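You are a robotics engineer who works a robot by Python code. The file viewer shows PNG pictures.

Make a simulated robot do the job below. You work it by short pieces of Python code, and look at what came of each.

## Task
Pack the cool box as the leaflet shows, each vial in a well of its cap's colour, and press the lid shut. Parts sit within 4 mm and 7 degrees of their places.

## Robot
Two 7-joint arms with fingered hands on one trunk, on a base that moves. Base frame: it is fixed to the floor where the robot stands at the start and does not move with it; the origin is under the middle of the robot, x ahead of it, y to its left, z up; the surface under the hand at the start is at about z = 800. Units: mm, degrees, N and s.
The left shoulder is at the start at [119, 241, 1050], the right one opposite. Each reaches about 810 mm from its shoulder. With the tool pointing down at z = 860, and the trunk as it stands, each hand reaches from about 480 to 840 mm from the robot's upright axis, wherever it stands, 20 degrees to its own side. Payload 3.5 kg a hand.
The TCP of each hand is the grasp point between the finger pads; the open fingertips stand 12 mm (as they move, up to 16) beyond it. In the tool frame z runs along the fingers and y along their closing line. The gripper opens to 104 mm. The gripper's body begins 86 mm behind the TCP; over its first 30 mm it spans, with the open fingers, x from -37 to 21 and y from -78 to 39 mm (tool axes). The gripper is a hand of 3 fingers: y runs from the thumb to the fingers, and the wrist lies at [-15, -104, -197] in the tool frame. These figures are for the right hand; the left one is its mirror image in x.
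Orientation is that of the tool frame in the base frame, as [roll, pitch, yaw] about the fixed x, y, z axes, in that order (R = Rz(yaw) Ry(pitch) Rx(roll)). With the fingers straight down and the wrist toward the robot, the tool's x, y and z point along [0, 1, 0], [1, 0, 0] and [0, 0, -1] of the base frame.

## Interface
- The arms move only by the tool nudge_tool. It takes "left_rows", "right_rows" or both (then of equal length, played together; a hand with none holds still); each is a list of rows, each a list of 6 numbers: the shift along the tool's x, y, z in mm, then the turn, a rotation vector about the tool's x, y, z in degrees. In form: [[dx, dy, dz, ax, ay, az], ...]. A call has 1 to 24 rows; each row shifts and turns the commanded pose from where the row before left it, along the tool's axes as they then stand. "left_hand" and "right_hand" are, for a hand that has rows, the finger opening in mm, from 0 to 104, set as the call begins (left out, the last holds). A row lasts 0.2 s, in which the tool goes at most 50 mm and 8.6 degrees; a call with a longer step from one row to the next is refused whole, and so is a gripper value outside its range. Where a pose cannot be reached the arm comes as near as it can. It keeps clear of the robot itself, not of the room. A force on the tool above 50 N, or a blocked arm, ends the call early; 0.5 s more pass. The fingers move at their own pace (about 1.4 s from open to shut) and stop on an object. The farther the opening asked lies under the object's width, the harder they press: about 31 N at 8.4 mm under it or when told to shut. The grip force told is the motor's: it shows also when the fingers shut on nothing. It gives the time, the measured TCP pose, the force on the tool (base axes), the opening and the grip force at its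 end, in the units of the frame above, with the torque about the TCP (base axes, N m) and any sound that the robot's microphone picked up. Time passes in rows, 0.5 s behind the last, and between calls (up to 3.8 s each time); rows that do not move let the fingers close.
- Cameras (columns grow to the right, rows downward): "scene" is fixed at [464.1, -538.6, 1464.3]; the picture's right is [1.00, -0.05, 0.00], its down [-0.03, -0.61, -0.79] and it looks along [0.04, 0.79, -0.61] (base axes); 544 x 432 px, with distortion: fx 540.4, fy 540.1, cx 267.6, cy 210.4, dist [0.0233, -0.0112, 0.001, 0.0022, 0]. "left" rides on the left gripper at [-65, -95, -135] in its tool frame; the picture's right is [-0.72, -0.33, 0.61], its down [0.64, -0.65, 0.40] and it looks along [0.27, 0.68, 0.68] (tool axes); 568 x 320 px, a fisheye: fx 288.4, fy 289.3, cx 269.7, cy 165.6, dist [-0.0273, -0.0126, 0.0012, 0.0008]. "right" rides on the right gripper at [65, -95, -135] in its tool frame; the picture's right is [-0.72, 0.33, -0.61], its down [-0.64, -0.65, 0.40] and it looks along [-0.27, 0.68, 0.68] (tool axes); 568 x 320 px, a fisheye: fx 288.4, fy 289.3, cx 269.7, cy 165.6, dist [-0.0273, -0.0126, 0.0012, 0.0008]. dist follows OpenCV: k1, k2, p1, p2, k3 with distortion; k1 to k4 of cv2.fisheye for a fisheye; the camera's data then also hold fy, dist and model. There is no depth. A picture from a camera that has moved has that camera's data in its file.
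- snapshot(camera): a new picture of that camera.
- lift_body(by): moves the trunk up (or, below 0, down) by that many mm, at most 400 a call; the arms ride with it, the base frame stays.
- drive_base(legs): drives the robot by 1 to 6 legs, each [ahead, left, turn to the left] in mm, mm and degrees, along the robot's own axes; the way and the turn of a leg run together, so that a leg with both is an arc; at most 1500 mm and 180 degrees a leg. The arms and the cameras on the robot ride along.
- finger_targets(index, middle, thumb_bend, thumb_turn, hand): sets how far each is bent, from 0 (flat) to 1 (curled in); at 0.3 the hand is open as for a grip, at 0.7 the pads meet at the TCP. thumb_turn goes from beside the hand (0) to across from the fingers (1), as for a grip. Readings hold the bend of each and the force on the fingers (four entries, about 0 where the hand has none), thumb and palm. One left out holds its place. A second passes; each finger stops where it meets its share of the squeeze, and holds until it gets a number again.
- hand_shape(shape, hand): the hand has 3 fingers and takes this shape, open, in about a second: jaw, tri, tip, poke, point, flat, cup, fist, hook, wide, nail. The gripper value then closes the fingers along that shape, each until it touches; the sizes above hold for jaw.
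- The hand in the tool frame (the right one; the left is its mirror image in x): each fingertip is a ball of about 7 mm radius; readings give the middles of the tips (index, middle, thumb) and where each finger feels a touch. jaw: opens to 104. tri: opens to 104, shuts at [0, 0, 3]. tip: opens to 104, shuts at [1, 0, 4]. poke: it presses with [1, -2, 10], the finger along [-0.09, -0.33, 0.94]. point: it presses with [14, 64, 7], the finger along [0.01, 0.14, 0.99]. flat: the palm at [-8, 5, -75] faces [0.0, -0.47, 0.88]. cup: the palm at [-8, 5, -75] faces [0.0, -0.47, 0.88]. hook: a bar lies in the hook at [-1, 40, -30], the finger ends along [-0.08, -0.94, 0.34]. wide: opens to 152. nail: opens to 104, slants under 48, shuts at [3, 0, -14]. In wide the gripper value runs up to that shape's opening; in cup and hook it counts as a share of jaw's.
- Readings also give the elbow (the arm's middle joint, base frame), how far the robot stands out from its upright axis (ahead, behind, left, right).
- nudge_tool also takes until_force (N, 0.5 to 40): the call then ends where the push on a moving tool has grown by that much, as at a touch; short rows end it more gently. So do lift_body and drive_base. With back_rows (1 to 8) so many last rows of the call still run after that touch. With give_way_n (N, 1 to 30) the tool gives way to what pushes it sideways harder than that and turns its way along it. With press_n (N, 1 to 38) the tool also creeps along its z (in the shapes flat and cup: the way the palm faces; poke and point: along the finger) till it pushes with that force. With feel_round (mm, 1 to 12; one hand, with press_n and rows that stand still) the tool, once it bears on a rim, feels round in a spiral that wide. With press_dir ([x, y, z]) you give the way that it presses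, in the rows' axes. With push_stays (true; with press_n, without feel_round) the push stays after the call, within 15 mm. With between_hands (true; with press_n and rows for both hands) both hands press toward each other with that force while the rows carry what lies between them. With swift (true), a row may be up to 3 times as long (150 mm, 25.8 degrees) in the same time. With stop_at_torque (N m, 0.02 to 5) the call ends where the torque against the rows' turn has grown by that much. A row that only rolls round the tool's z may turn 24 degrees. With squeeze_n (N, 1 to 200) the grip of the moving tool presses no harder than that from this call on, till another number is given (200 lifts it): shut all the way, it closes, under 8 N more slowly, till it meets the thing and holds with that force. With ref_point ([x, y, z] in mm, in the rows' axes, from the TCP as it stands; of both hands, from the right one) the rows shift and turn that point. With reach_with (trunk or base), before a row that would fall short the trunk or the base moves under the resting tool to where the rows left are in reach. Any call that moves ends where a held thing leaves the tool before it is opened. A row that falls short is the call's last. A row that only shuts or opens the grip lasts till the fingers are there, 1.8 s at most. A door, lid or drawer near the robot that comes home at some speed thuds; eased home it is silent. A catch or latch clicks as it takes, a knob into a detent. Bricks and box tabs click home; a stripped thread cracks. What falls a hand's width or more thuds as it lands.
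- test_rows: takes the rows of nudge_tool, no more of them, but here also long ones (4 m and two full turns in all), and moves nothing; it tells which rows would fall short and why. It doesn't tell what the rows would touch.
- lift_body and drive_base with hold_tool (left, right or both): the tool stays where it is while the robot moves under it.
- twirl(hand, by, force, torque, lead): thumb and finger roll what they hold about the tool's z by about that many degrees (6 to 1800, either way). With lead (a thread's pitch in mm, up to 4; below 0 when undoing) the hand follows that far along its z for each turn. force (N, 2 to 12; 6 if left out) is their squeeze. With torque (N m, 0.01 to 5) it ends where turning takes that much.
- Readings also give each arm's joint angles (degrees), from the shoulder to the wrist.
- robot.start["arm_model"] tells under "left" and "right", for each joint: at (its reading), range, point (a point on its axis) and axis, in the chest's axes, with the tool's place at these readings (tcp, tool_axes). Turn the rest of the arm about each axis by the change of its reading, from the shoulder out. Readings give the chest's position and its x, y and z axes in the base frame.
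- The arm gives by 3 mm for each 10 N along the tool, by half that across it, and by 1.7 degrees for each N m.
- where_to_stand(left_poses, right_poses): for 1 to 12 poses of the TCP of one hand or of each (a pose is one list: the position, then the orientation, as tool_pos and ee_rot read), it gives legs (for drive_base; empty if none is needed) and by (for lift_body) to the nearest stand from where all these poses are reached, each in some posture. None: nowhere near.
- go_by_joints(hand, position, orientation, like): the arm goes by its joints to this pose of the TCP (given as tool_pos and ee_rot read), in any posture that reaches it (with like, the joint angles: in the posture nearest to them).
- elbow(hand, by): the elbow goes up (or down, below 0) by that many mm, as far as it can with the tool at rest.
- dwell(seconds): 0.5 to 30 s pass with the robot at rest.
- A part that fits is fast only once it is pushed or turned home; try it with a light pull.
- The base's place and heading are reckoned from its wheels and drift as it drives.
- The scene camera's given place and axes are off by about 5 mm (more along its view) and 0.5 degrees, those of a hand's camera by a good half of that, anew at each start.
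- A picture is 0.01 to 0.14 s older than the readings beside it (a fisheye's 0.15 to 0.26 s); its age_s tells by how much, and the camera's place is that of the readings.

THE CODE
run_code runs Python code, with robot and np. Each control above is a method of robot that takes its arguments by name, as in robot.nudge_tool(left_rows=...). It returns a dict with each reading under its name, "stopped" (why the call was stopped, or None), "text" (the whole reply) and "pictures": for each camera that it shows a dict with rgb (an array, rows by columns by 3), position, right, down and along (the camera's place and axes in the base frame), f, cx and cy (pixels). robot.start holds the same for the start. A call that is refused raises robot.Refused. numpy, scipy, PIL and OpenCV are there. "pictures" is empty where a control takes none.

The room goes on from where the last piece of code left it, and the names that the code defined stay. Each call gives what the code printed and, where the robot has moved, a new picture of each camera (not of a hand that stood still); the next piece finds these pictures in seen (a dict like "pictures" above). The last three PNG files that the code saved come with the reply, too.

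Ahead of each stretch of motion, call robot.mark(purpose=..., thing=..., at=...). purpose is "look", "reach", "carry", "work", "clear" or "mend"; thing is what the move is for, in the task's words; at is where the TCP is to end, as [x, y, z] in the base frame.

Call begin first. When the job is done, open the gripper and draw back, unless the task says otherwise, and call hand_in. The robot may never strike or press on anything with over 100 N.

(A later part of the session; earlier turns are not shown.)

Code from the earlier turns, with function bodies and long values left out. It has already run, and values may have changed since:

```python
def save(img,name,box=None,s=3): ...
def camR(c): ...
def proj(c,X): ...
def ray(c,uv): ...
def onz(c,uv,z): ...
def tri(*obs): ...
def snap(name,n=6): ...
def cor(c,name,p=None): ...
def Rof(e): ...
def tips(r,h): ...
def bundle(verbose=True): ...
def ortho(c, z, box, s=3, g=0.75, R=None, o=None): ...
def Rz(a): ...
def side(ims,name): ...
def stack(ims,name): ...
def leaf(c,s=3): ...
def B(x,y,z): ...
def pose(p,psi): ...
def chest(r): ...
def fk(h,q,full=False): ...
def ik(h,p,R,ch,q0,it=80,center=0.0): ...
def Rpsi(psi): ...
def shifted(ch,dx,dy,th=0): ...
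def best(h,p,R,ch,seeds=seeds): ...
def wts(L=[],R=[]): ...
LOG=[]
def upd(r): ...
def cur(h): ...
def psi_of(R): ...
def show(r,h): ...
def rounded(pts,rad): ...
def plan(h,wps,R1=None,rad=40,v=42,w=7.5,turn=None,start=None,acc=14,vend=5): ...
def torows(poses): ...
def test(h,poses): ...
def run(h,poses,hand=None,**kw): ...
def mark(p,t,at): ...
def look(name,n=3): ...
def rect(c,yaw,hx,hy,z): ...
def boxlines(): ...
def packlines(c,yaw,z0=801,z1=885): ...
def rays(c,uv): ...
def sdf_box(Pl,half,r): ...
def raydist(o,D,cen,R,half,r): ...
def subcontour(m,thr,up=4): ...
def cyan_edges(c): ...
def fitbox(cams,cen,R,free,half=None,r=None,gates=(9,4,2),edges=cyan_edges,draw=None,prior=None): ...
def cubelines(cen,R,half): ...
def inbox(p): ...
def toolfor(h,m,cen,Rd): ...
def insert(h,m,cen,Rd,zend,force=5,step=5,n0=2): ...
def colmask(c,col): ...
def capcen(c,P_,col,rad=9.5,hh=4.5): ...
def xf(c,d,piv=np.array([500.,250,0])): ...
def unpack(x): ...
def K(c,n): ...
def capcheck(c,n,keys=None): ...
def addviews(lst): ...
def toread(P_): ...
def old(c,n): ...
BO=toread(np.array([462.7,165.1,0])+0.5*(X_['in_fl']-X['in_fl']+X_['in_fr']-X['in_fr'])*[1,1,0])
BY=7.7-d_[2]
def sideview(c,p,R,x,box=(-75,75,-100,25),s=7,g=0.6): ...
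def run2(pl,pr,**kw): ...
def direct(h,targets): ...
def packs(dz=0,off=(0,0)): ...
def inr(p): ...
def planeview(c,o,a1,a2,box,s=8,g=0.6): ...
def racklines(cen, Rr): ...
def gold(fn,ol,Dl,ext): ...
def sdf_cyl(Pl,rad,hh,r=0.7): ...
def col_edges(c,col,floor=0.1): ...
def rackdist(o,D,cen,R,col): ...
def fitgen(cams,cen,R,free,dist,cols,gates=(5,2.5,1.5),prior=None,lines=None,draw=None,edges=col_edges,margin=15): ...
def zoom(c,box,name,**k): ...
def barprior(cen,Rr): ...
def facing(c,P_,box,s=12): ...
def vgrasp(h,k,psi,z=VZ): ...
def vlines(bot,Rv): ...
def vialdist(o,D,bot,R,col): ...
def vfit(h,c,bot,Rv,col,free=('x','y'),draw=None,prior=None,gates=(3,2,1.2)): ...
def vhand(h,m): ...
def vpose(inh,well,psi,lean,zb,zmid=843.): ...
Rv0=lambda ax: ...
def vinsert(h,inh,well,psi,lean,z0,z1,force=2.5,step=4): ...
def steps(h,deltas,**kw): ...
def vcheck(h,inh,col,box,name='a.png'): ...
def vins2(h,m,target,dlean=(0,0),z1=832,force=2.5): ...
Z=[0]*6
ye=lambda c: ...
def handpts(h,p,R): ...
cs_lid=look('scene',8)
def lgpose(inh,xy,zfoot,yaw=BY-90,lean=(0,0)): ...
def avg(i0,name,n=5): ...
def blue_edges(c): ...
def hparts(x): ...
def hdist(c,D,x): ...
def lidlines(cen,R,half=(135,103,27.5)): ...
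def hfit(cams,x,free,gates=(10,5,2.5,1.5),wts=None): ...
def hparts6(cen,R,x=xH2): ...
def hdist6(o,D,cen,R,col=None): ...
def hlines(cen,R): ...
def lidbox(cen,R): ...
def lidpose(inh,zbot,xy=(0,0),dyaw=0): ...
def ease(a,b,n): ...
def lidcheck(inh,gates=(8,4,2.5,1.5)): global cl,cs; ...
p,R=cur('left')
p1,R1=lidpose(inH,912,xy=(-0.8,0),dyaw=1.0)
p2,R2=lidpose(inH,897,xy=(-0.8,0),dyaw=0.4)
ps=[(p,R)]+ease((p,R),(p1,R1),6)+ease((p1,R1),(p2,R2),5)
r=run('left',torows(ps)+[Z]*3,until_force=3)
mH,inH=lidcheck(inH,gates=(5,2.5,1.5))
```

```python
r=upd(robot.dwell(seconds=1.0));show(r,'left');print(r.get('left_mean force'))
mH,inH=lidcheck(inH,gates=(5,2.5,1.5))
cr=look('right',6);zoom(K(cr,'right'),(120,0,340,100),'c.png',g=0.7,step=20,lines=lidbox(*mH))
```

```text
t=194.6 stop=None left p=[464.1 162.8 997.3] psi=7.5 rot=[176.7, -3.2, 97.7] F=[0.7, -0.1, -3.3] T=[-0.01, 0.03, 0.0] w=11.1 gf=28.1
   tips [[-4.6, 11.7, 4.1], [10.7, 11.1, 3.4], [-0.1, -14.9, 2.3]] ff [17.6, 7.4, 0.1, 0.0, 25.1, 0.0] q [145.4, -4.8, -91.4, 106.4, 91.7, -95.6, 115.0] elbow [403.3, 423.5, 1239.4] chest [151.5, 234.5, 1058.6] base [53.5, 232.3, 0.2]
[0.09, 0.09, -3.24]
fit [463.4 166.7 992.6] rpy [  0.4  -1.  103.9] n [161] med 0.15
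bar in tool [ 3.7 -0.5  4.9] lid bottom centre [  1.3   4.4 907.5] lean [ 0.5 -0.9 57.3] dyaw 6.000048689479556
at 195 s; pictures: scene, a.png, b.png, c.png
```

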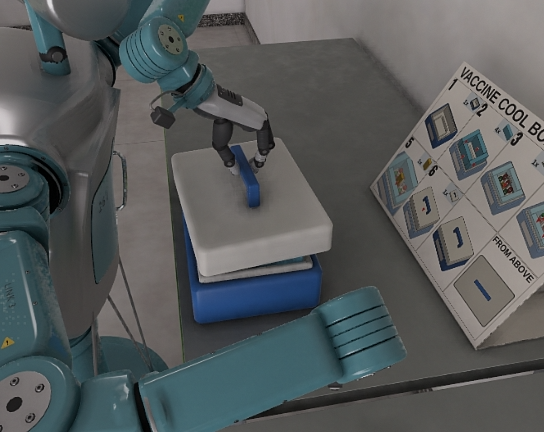

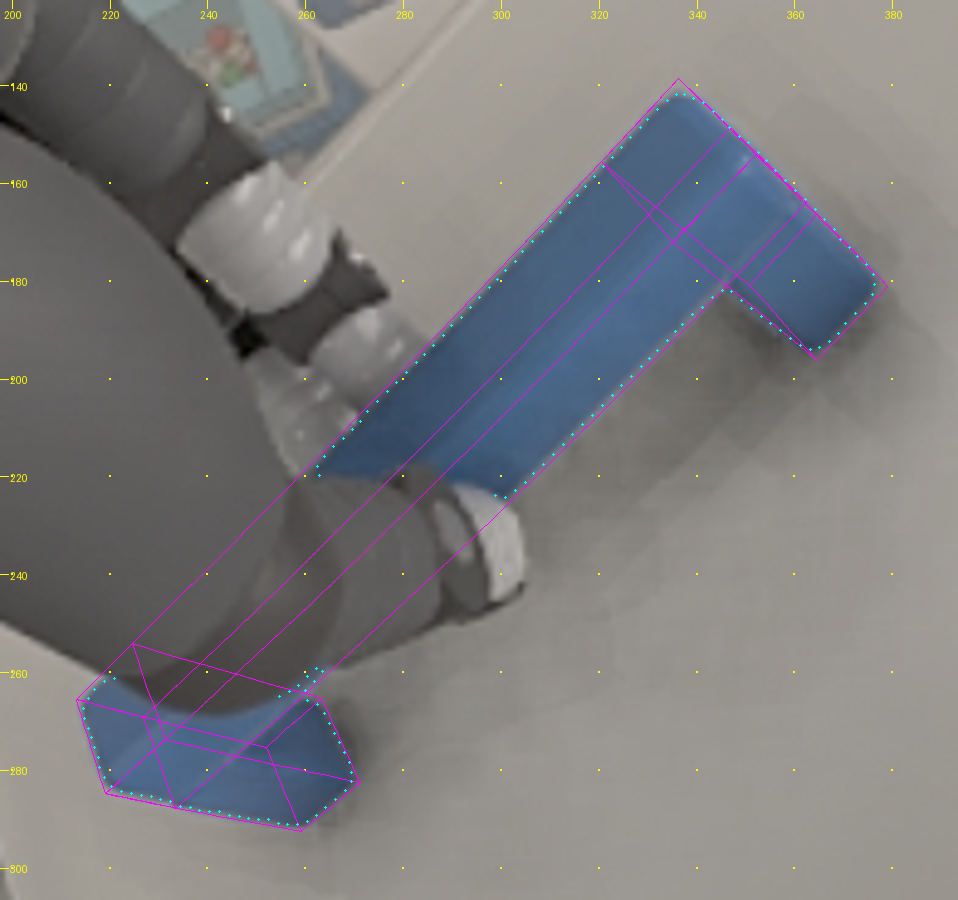

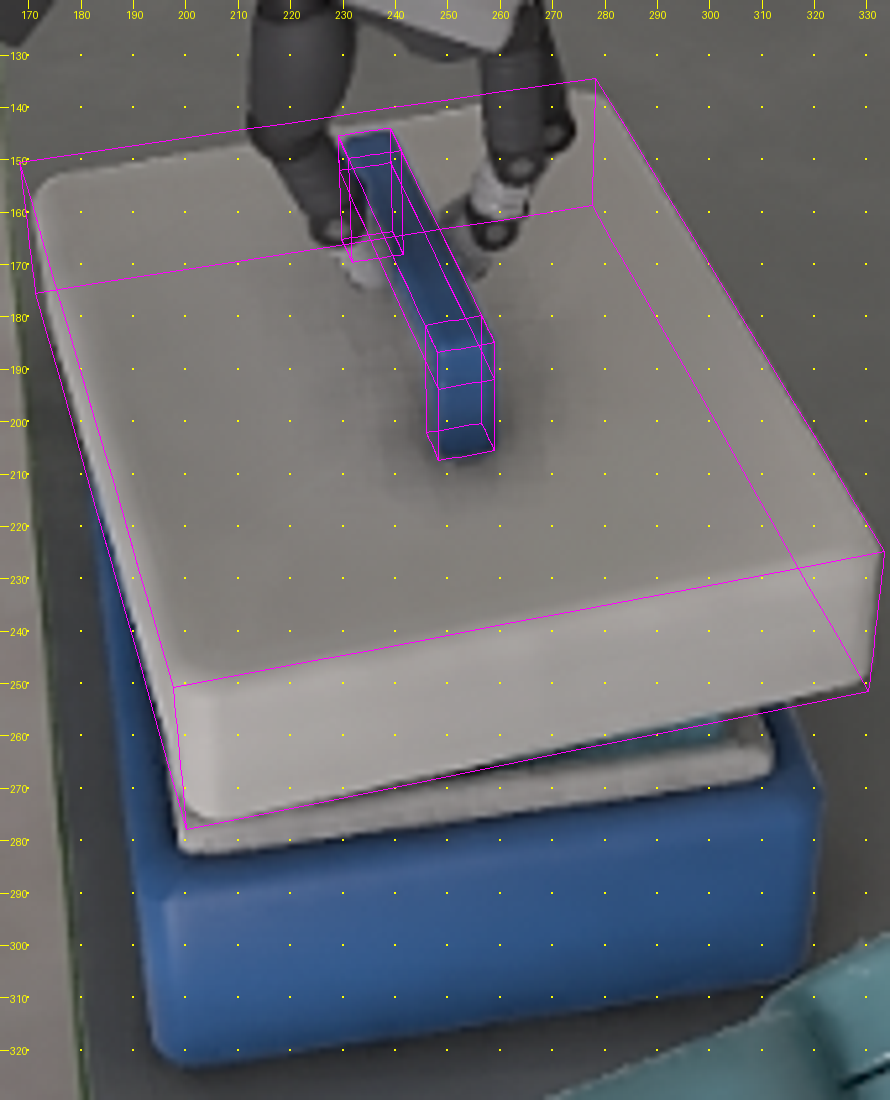

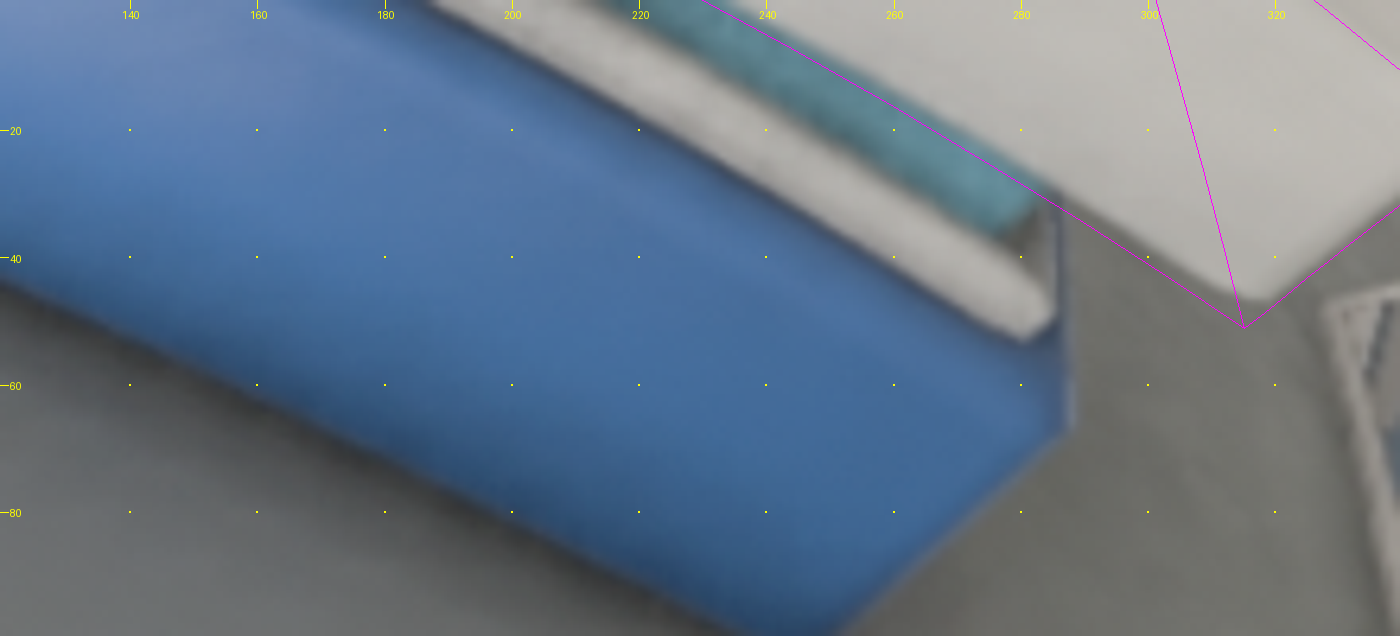

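```python
def quick(inh):
    c=look('left',1);p,R=cur('left')
    m=fitgen([K(c,'left')],p+R@inh[0],R@inh[1],['x','y','z','rx','ry','rz'],hdist6,['B'],gates=(8,4,2,1.5),edges=lambda c,col:blue_edges(c))
    print('   age',c.get('age_s'),'bottom',inbox(m[0]-m[1][:,2]*85.1),'lean',(Rz(BY).T@m[1][:,2]*57.3)[:2],'dyaw',round(np.degrees(np.arctan2(m[1][1,0],m[1][0,0]))-BY-90,1))
    return m,(R.T@(m[0]-p),R.T@m[1])
for dt in (0.5,0.5,0.7):
    r=upd(robot.dwell(seconds=dt));print(r['clock'],r['left_fingertips'],r['left_finger forces'],r['left_bend'],r['left_mean force'])
    mH,inH=quick(inH)
```

```text
195.1 [[-4.8, 12.3, 3.6], [11.5, 12.3, 3.7], [-0.1, -14.9, 2.3]] [17.6, 6.8, 0.1, 0.0, 24.4, 0.1] [0.66, 0.67, 0.63, 1.0] [-0.25, -0.29, -2.87]
fit [464.  165.3 992.4] rpy [  1.    0.5 100.5] n [155] med 0.16
   age 0.183 bottom [  0.9   0.7 907.3] lean [1.  0.6] dyaw 2.5
195.6 [[-14.0, 8.6, 2.9], [9.8, 13.1, 4.2], [-0.2, -16.4, 3.4]] [16.6, 9.8, 0.1, 0.0, 26.6, 0.1] [0.67, 0.65, 0.63, 1.0] [0.36, -0.03, -3.0]
fit [463.7 164.5 992.1] rpy [  1.    0.2 100.2] n [157] med 0.15
   age 0.196 bottom [  0.6   0.4 907.1] lean [1.  0.3] dyaw 2.3
196.3 [[-1.8, 12.3, 4.9], [11.0, 10.9, 3.5], [-1.4, -14.6, 1.0]] [17.5, 6.1, 0.0, 0.0, 22.4, 0.0] [0.66, 0.68, 0.63, 1.0] [0.11, 0.27, -3.31]
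fit [463.2 166.4 992.6] rpy [ -0.    0.5 102.5] n [157] med 0.15
   age 0.199 bottom [  1.9   1.9 907.5] lean [-0.1  0.5] dyaw 4.5
at 196 s; pictures: scene
```

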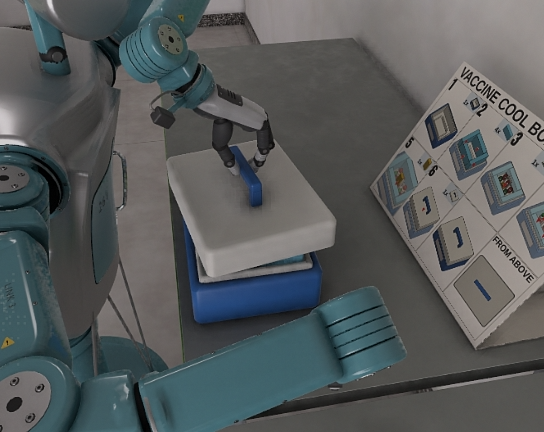

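```python
r=run('left',[Z]*6,hand=8.5)
mH,inH=quick(inH)
for dt in (0.5,0.7):
    r=upd(robot.dwell(seconds=dt));print(r['clock'],r['left_fingertips'],r['left_finger forces'],r['left_bend'],r['left_mean force'])
    mH,inH=quick(inH)
```

```text
t=197.9 stop=None left p=[464.1 162.8 997.2] psi=7.5 rot=[176.7, -3.2, 97.7] F=[-0.2, -0.5, -3.5] T=[0.01, -0.01, 0.03] w=12.4 gf=15.1
   tips [[-4.4, 11.4, 4.5], [10.5, 11.7, 3.3], [0.3, -15.5, 3.4]] ff [10.0, 4.0, 0.1, 0.1, 14.0, 0.1] q [145.4, -4.8, -91.4, 106.4, 91.7, -95.6, 115.0] elbow [399.3, 422.5, 1241.1] chest [151.5, 234.5, 1058.6] base [53.5, 232.3, 0.2]
   >> left joints allow a turn about the tool's z of: [210.0, -60.0]
fit [463.8 165.7 991.9] rpy [  0.4   1.1 100.5] n [159] med 0.15
   age 0.207 bottom [  1.7   0.2 906.8] lean [0.4 1.1] dyaw 2.5
198.4 [[-4.4, 11.4, 4.5], [11.3, 11.7, 4.1], [0.3, -15.5, 3.4]] [9.2, 3.9, 0.0, 0.1, 13.1, 0.0] [0.66, 0.66, 0.64, 1.0] [0.35, -0.25, -3.7]
fit [463.6 165.4 991.9] rpy [  0.9   0.8 101.1] n [158] med 0.14
   age 0.186 bottom [  0.8   0.4 906.8] lean [0.9 0.8] dyaw 3.2
199.1 [[-4.4, 11.4, 4.5], [11.3, 11.7, 4.1], [0.3, -15.5, 3.4]] [7.7, 3.3, 0.1, 0.1, 11.0, 0.0] [0.66, 0.66, 0.64, 1.0] [-0.17, 0.43, -3.17]
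fit [463.8 165.3 991.2] rpy [  0.2   1.5 100.1] n [156] med 0.15
   age 0.189 bottom [  2.   -0.7 906.1] lean [0.1 1.5] dyaw 2.2
at 199 s; pictures: scene
```

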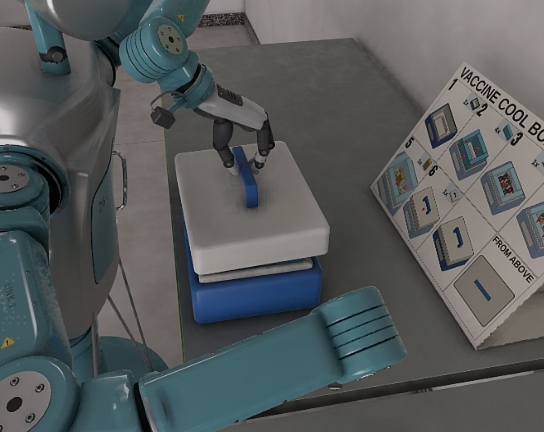

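```python
cs=look('scene',8);cS=K(cs,'scene')
col=cubelines(B(0,0,881.5),Rz(BY),np.array([87.5,120.5,6.5]))
zoom(cS,(165,130,335,330),'a.png',g=0.8,lines=hlines(*mH)+lidbox(*mH))
zoom(cS,(180,235,335,300),'b.png',g=0.8,lines=col+lidbox(*mH))
cs0=K(avg([i for i,r_ in enumerate(LOG) if 'pictures' in r_ and 'scene' in r_['pictures'] and 'clock' not in r_][0],'scene',1),'scene')
ortho(K(cs_lid,'scene'),888,(-115,115,-145,145),4,R=Rz(BY),o=BO,g=0.8).save('c.png')
```

```text
at 199 s; pictures: a.png, b.png, c.png
```

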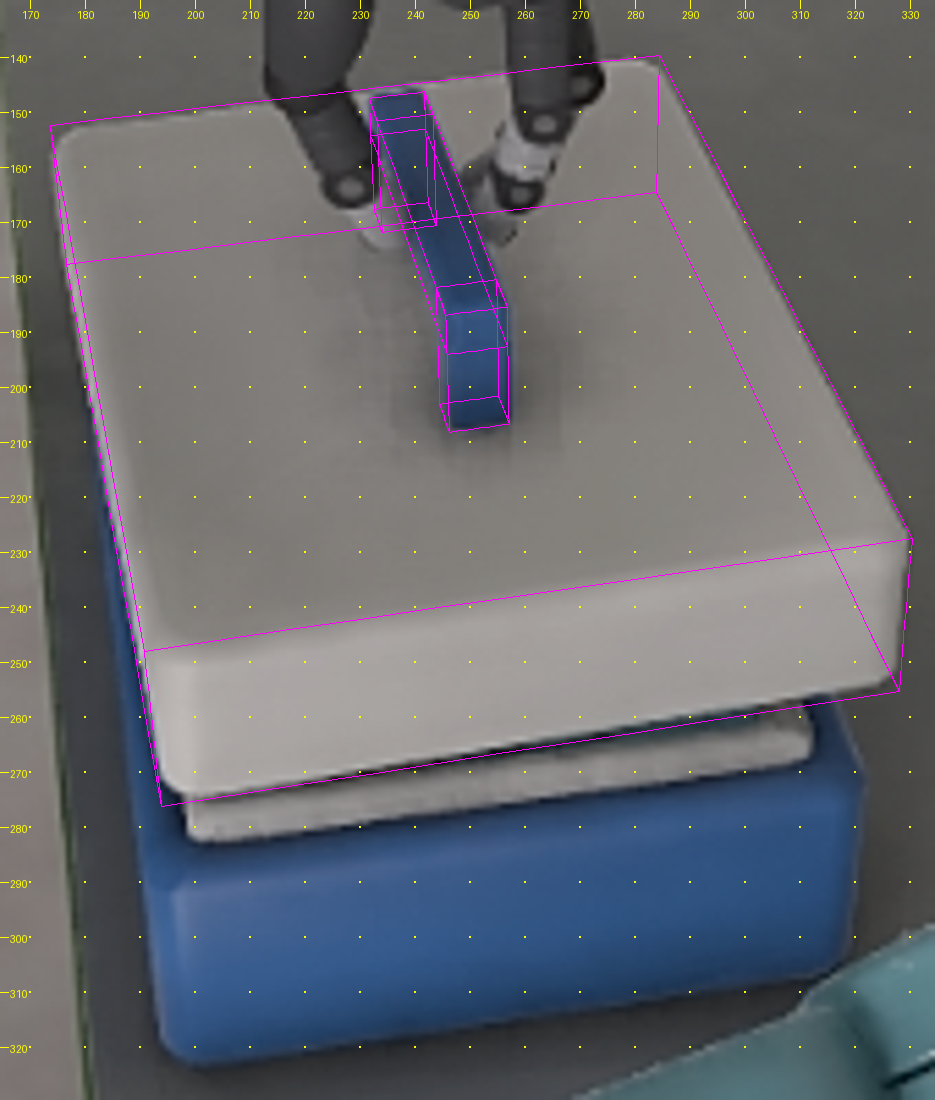

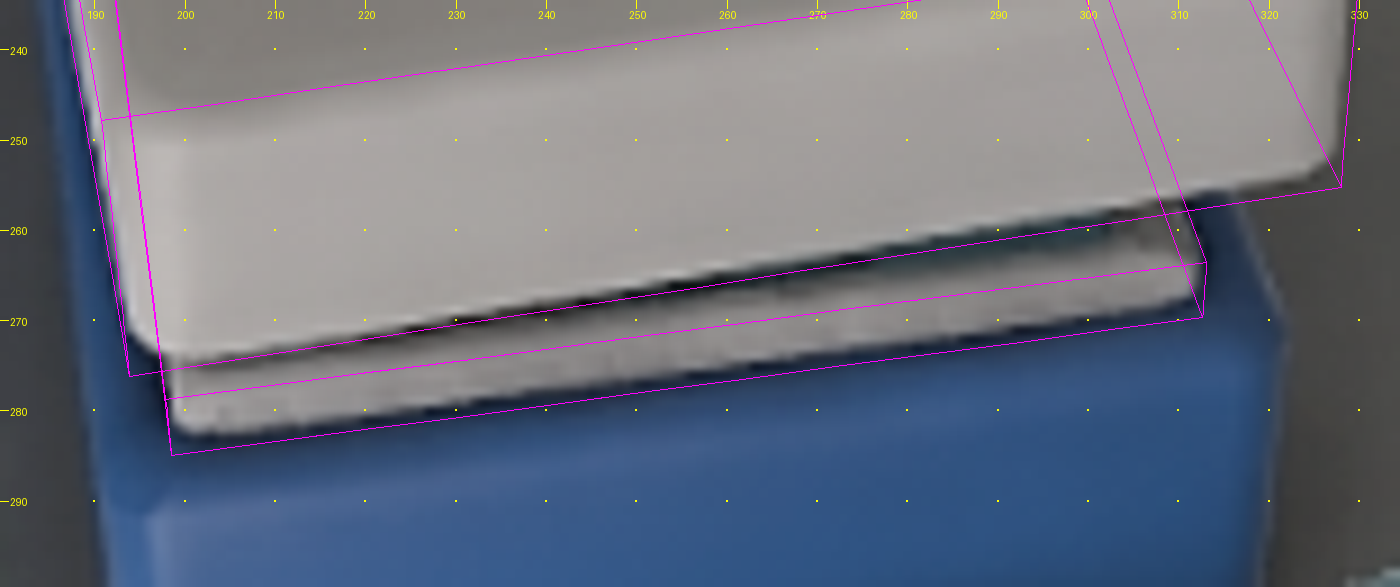

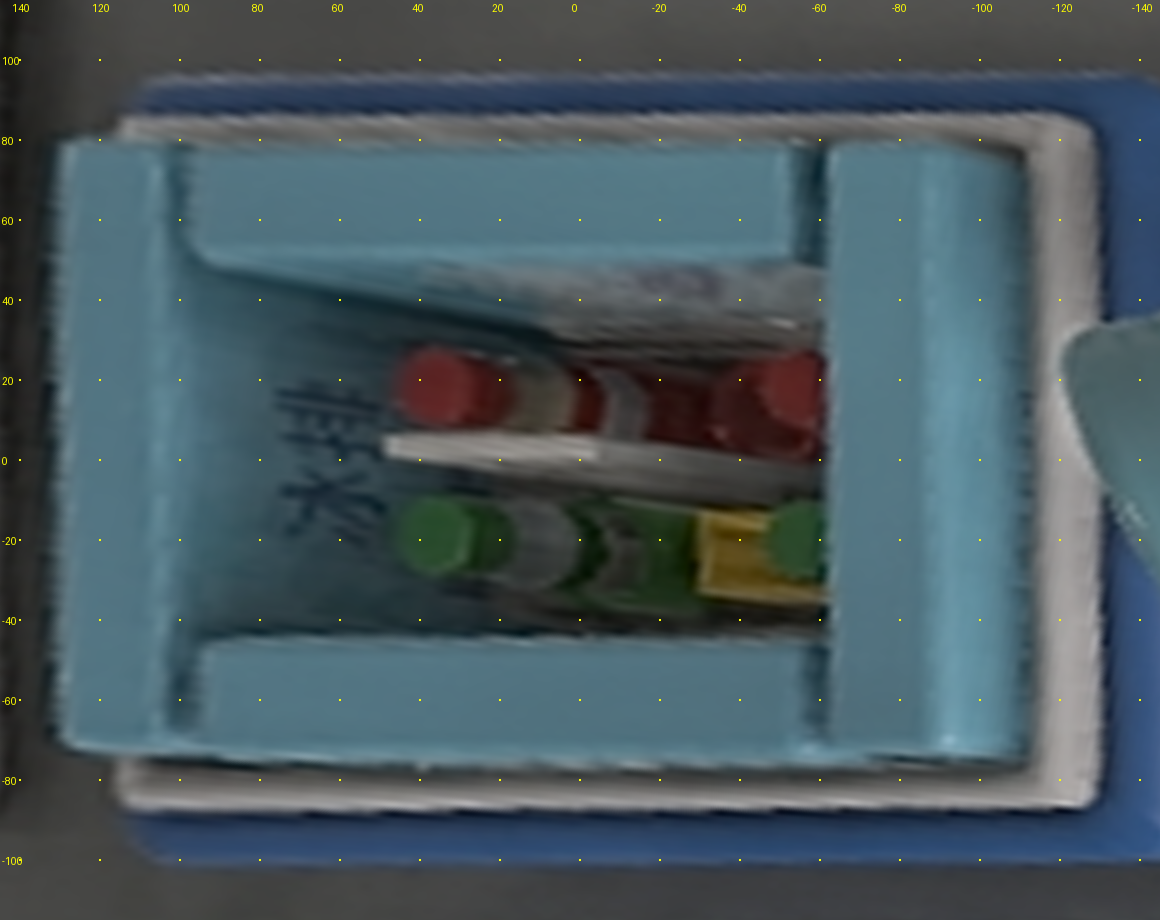

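```python
p,R=cur('left')
p1,R1=lidpose(inH,899,xy=(0,0),dyaw=0);p2,R2=lidpose(inH,873,xy=(0,0),dyaw=0)
ps=[(p,R)]+ease((p,R),(p1,R1),4)+[(p1+(p2-p1)*t,R1) for t in np.linspace(0,1,10)[1:]]
r=run('left',ps,until_force=3)
print(r.get('left_touch'),r.get('left_mean force'))
mH,inH=lidcheck(inH,gates=(6,3,1.5))
```

```text
t=202.0 stop=stopped in row 12 (left hand): the force on the tool changed by as much as was asked; the commanded pose now lies on the row's line, as far along as the tool got left p=[463.  162.1 973.3] psi=5.3 rot=[177.0, -4.4, 95.5] F=[0.1, -2.6, -2.7] T=[0.02, -0.03, 0.0] w=11.8 gf=11.2
   tips [[-6.8, 11.8, 4.1], [11.3, 11.7, 4.1], [-0.3, -16.3, 3.0]] ff [7.9, 2.9, 0.0, 0.0, 10.8, 0.1] q [143.3, -5.9, -93.0, 108.2, 89.5, -94.2, 115.5] elbow [411.0, 416.1, 1230.5] chest [151.4, 234.3, 1058.5] base [53.5, 232.3, 0.2]
   >> left joints allow a turn about the tool's z of: [210.0, -60.0]
   >> stopped in row 12 (left hand): the force on the tool changed by as much as was asked; the commanded pose now lies on the row's line, as far along as the tool got
[[-6.2, 7.5, 3.1], [11.4, 6.8, 3.9], [-0.1, -11.5, 3.4]] None
fit [461.5 162.4 968.6] rpy [ 1.1  1.3 97.3] n [159] med 0.12
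bar in tool [ 0.1 -1.7  4.6] lid bottom centre [ -2.   -3.  883.6] lean [ 1.1  1.3 57.3] dyaw -0.5952254556388539
at 202 s; pictures: scene, left, a.png, b.png
```

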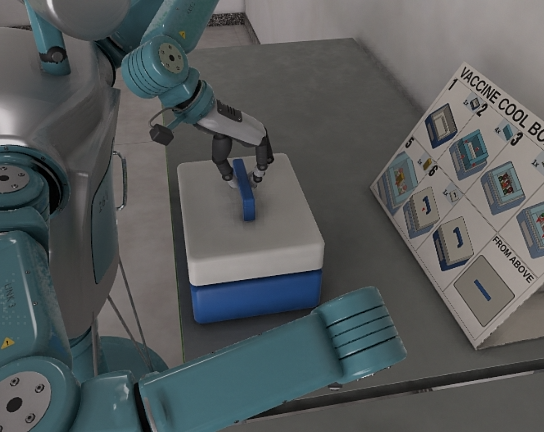

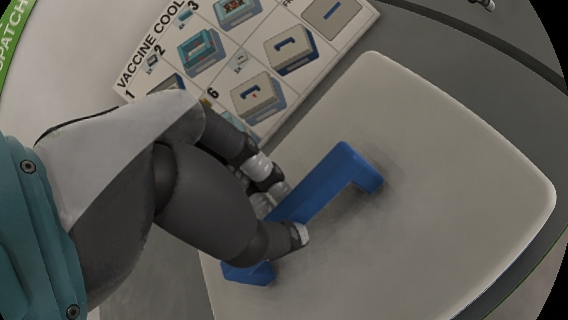

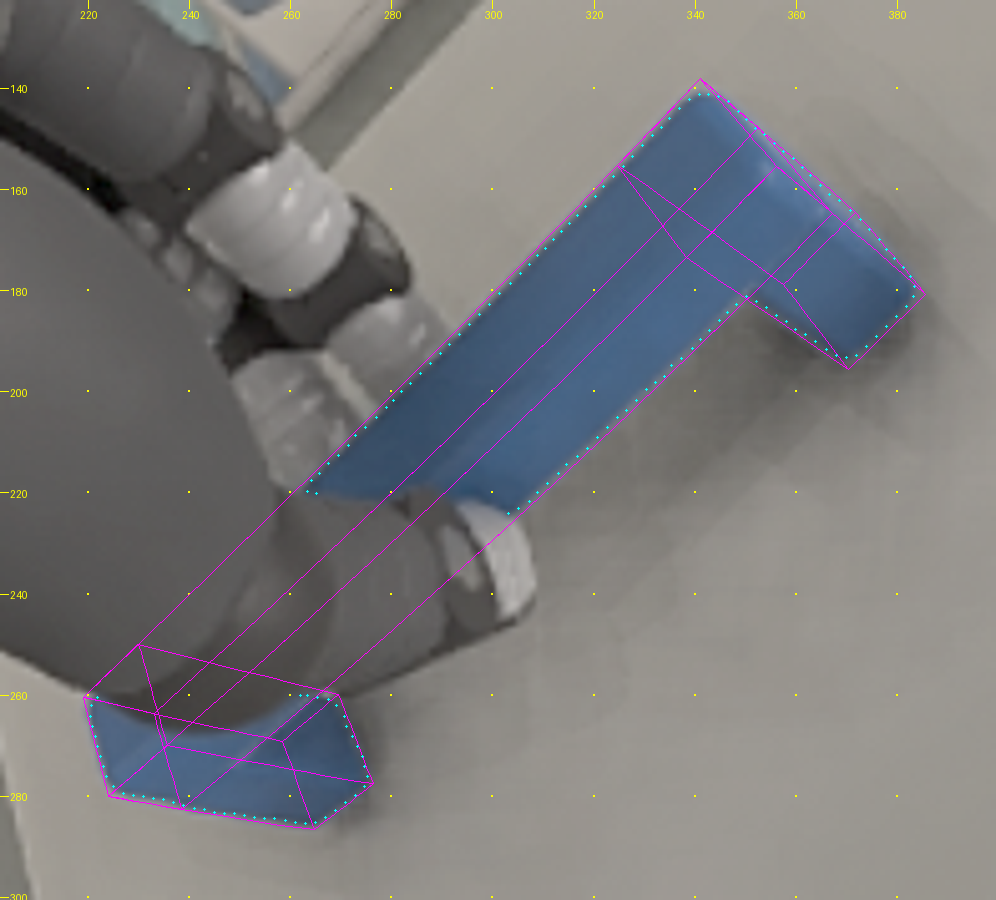

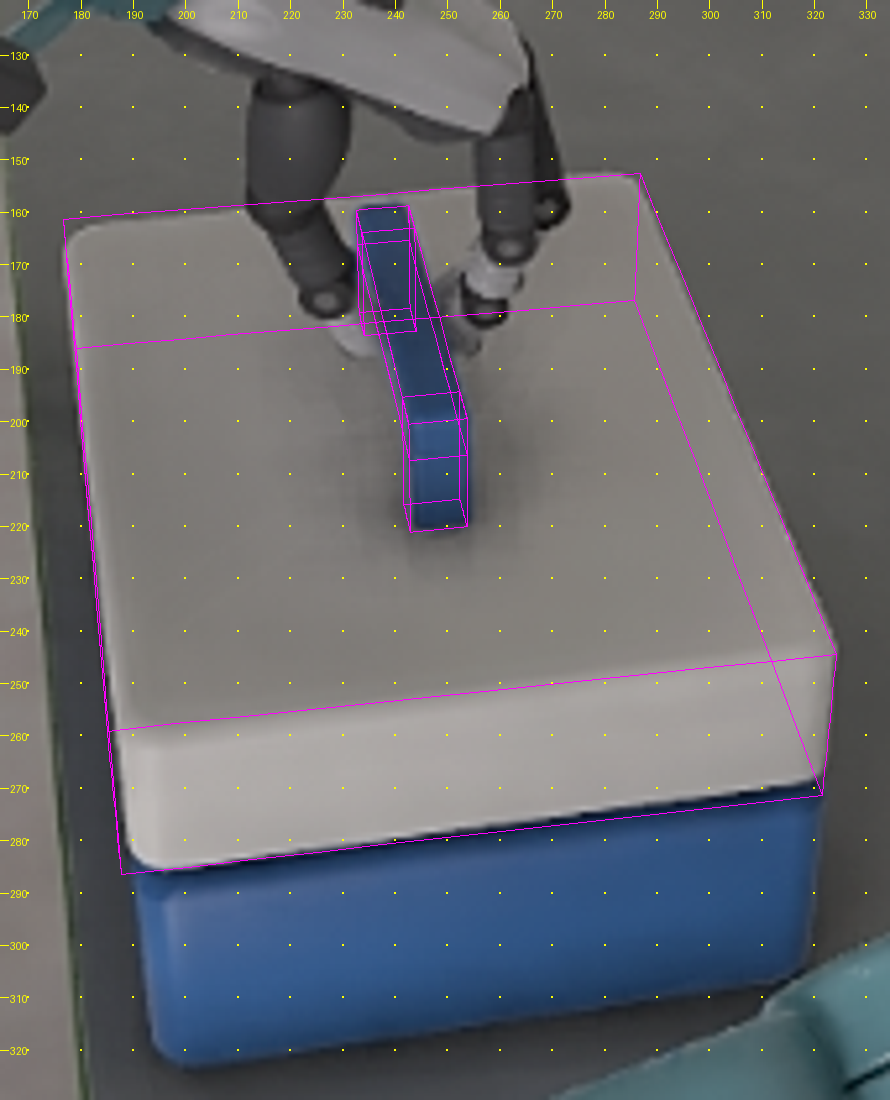

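```python
p,R=cur('left');dn=[float(v) for v in R.T@np.array([0,0,-1.])]
mark('work','lid',B(0,0,963))
r=run('left',[Z]*7,press_n=6,press_dir=dn,give_way_n=2.5)
print(r.get('left_touch'),r.get('left_mean force'))
mH,inH=lidcheck(inH,gates=(6,3,1.5))
```

```text
t=203.8 stop=None left p=[462.7 159.5 971.6] psi=5.3 rot=[177.0, -4.4, 95.5] F=[0.2, -1.9, 4.0] T=[-0.01, 0.01, 0.03] w=11.6 gf=11.8
   tips [[-5.1, 12.6, 4.2], [11.3, 11.7, 4.1], [0.0, -16.3, 3.0]] ff [8.7, 3.7, 0.0, 0.1, 12.6, 0.0] q [143.0, -6.2, -93.2, 108.2, 89.1, -94.1, 115.8] elbow [407.4, 416.1, 1226.4] chest [151.1, 234.5, 1058.6] base [53.5, 232.3, 0.2]
   >> left joints allow a turn about the tool's z of: [210.0, -60.0]
[[-5.4, 7.1, 3.9], [10.9, 6.8, 3.4], [-0.1, -11.1, 2.9]] [0.38, -2.95, 1.21]
fit [462.3 162.2 968.2] rpy [ 0.8  0.6 97.6] n [160] med 0.18
bar in tool [ 2.5 -0.4  3.5] lid bottom centre [ -1.   -2.3 883.2] lean [ 0.8  0.6 57.3] dyaw -0.3084348261111529
at 204 s; pictures: scene, a.png, b.png
```

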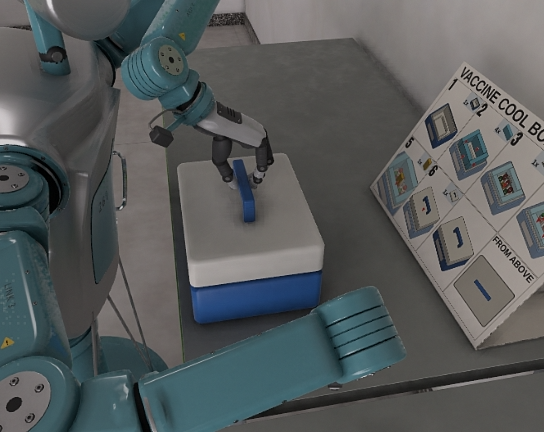

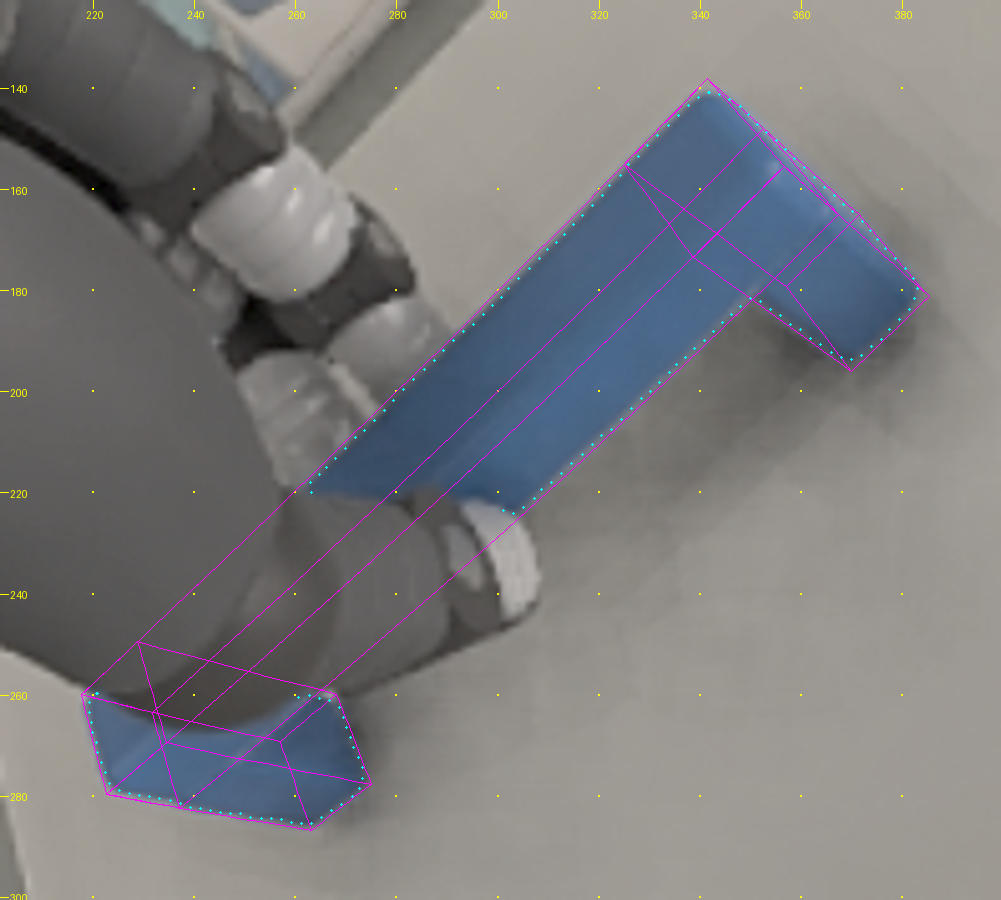

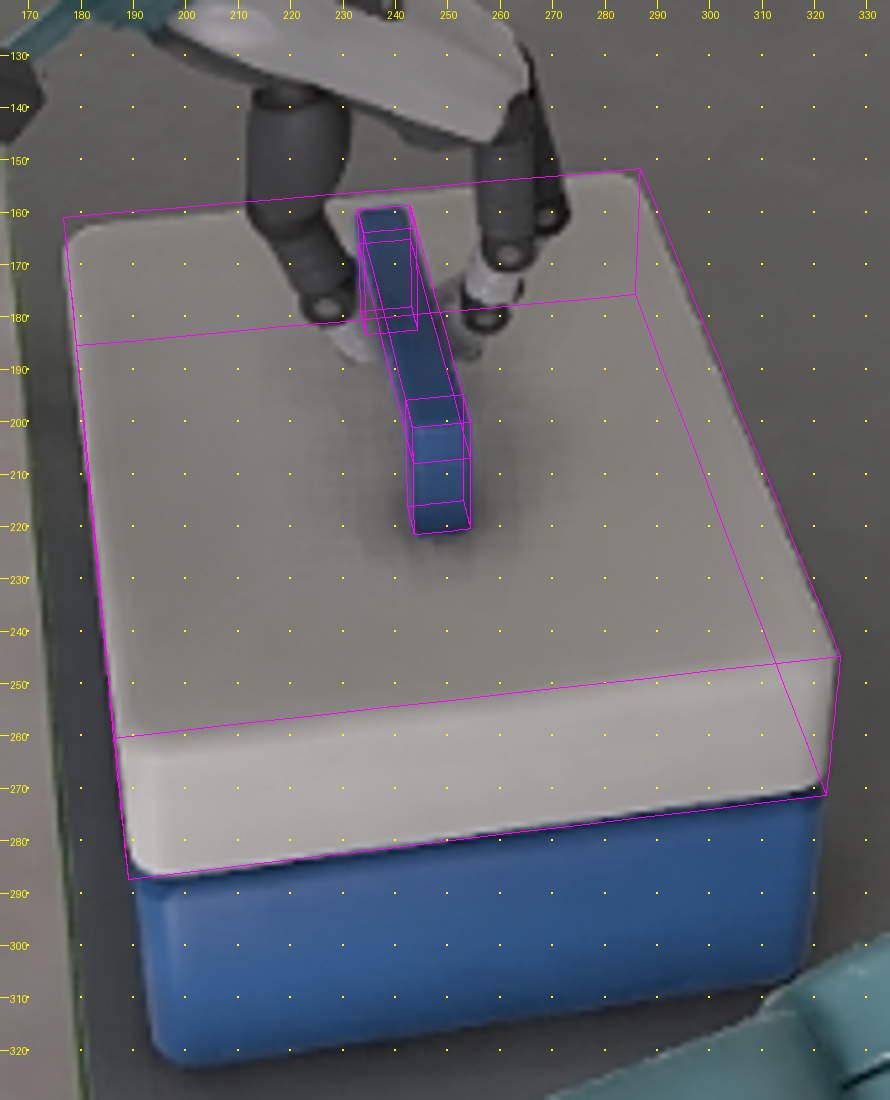

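```python
p,R=cur('left');dn=[float(v) for v in R.T@np.array([0,0,-1.])]
r=run('left',[Z]*10,hand=2,press_n=25,press_dir=dn,give_way_n=5)
print(r.get('left_touch'),r.get('left_mean force'))
mH,inH=lidcheck(inH,gates=(8,4,2,1.5))
```

```text
t=206.3 stop=None left p=[462.  159.9 969.2] psi=5.3 rot=[176.5, -3.9, 95.5] F=[-0.4, -3.1, 20.3] T=[0.0, 0.02, 0.03] w=10.5 gf=30.9
   tips [[-2.8, 11.1, 3.7], [9.9, 11.2, 2.4], [0.5, -15.1, 2.9]] ff [22.9, 11.4, 0.0, 0.1, 35.9, 0.0] q [142.6, -6.3, -93.5, 108.6, 88.4, -94.0, 116.5] elbow [406.9, 415.3, 1225.8] chest [150.6, 235.1, 1057.4] base [53.5, 232.3, 0.2]
   >> left joints allow a turn about the tool's z of: [210.0, -60.0]
   >> heard: snap
[[-3.7, 7.5, 3.9], [10.2, 7.5, 2.9], [-0.2, -10.4, 3.3]] [-1.19, -2.19, 20.81]
fit [461.  161.8 966.7] rpy [ 1.   0.7 97.4] n [156] med 0.17
bar in tool [ 1.8 -1.   2.6] lid bottom centre [ -2.6  -2.6 881.6] lean [ 1.   0.7 57.3] dyaw -0.5216594087012112
at 206 s; pictures: scene, a.png, b.png
```

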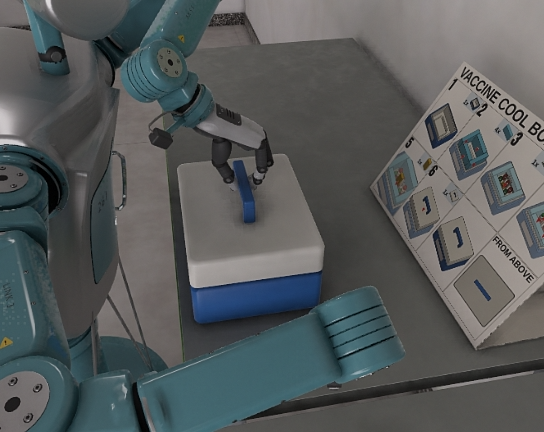

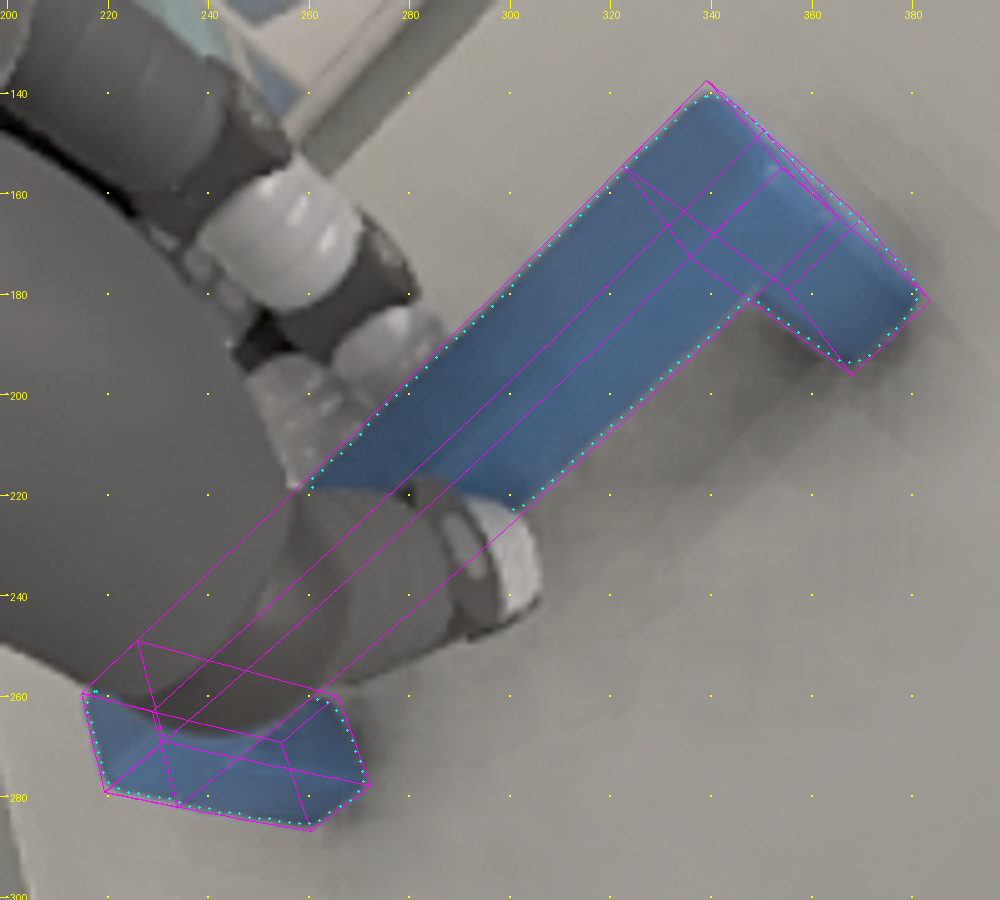

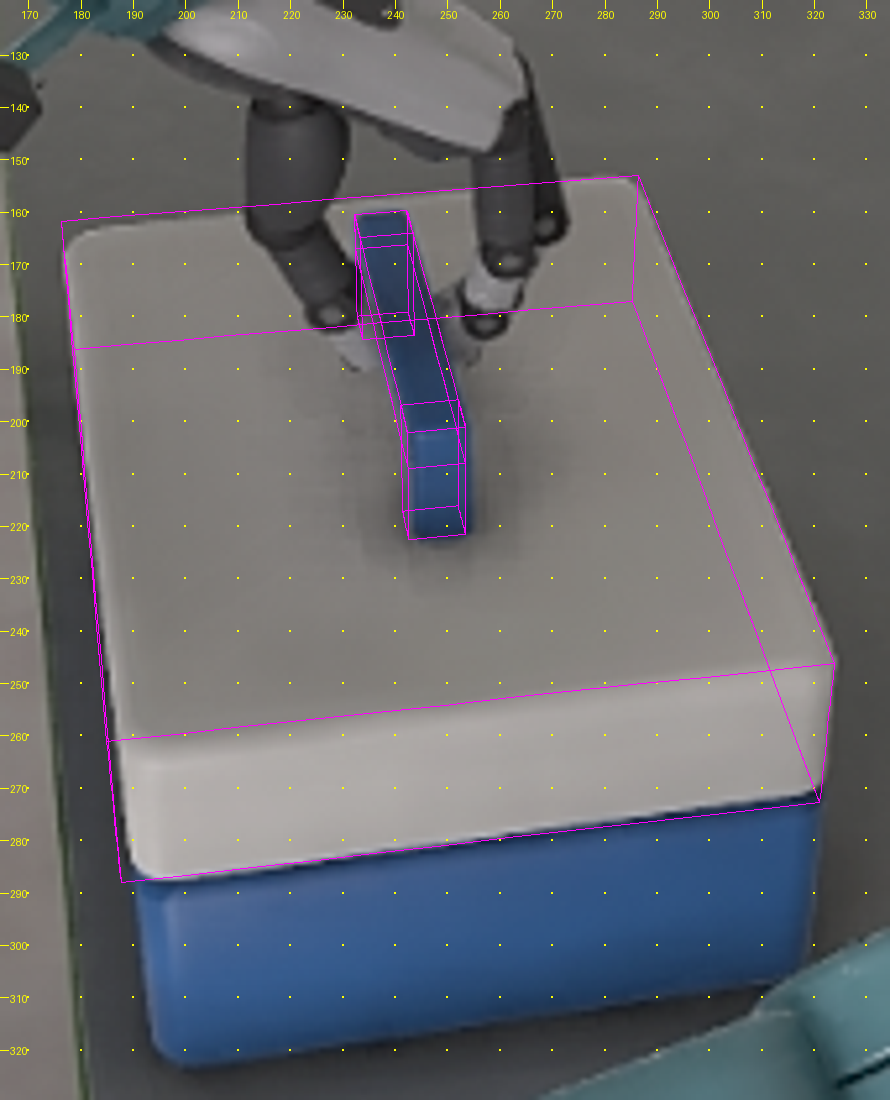

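```python
cr=look('right',8);cR=K(cr,'right');cS=K(cs,'scene')
zoom(cr,(120,0,340,110),'a.png',g=0.7,step=20)
ex=Rz(BY)@np.array([1,0,0.]);ez=np.array([0,0,1.])
o=B(0,-132,0)
i1=planeview(cR,o,ex,ez,(-110,110,795,940),s=5);i2=planeview(cS,o,ex,ez,(-110,110,795,940),s=5)
i1.save('b.png');i2.save('c.png')
```

```text
at 206 s; pictures: a.png, b.png, c.png
```

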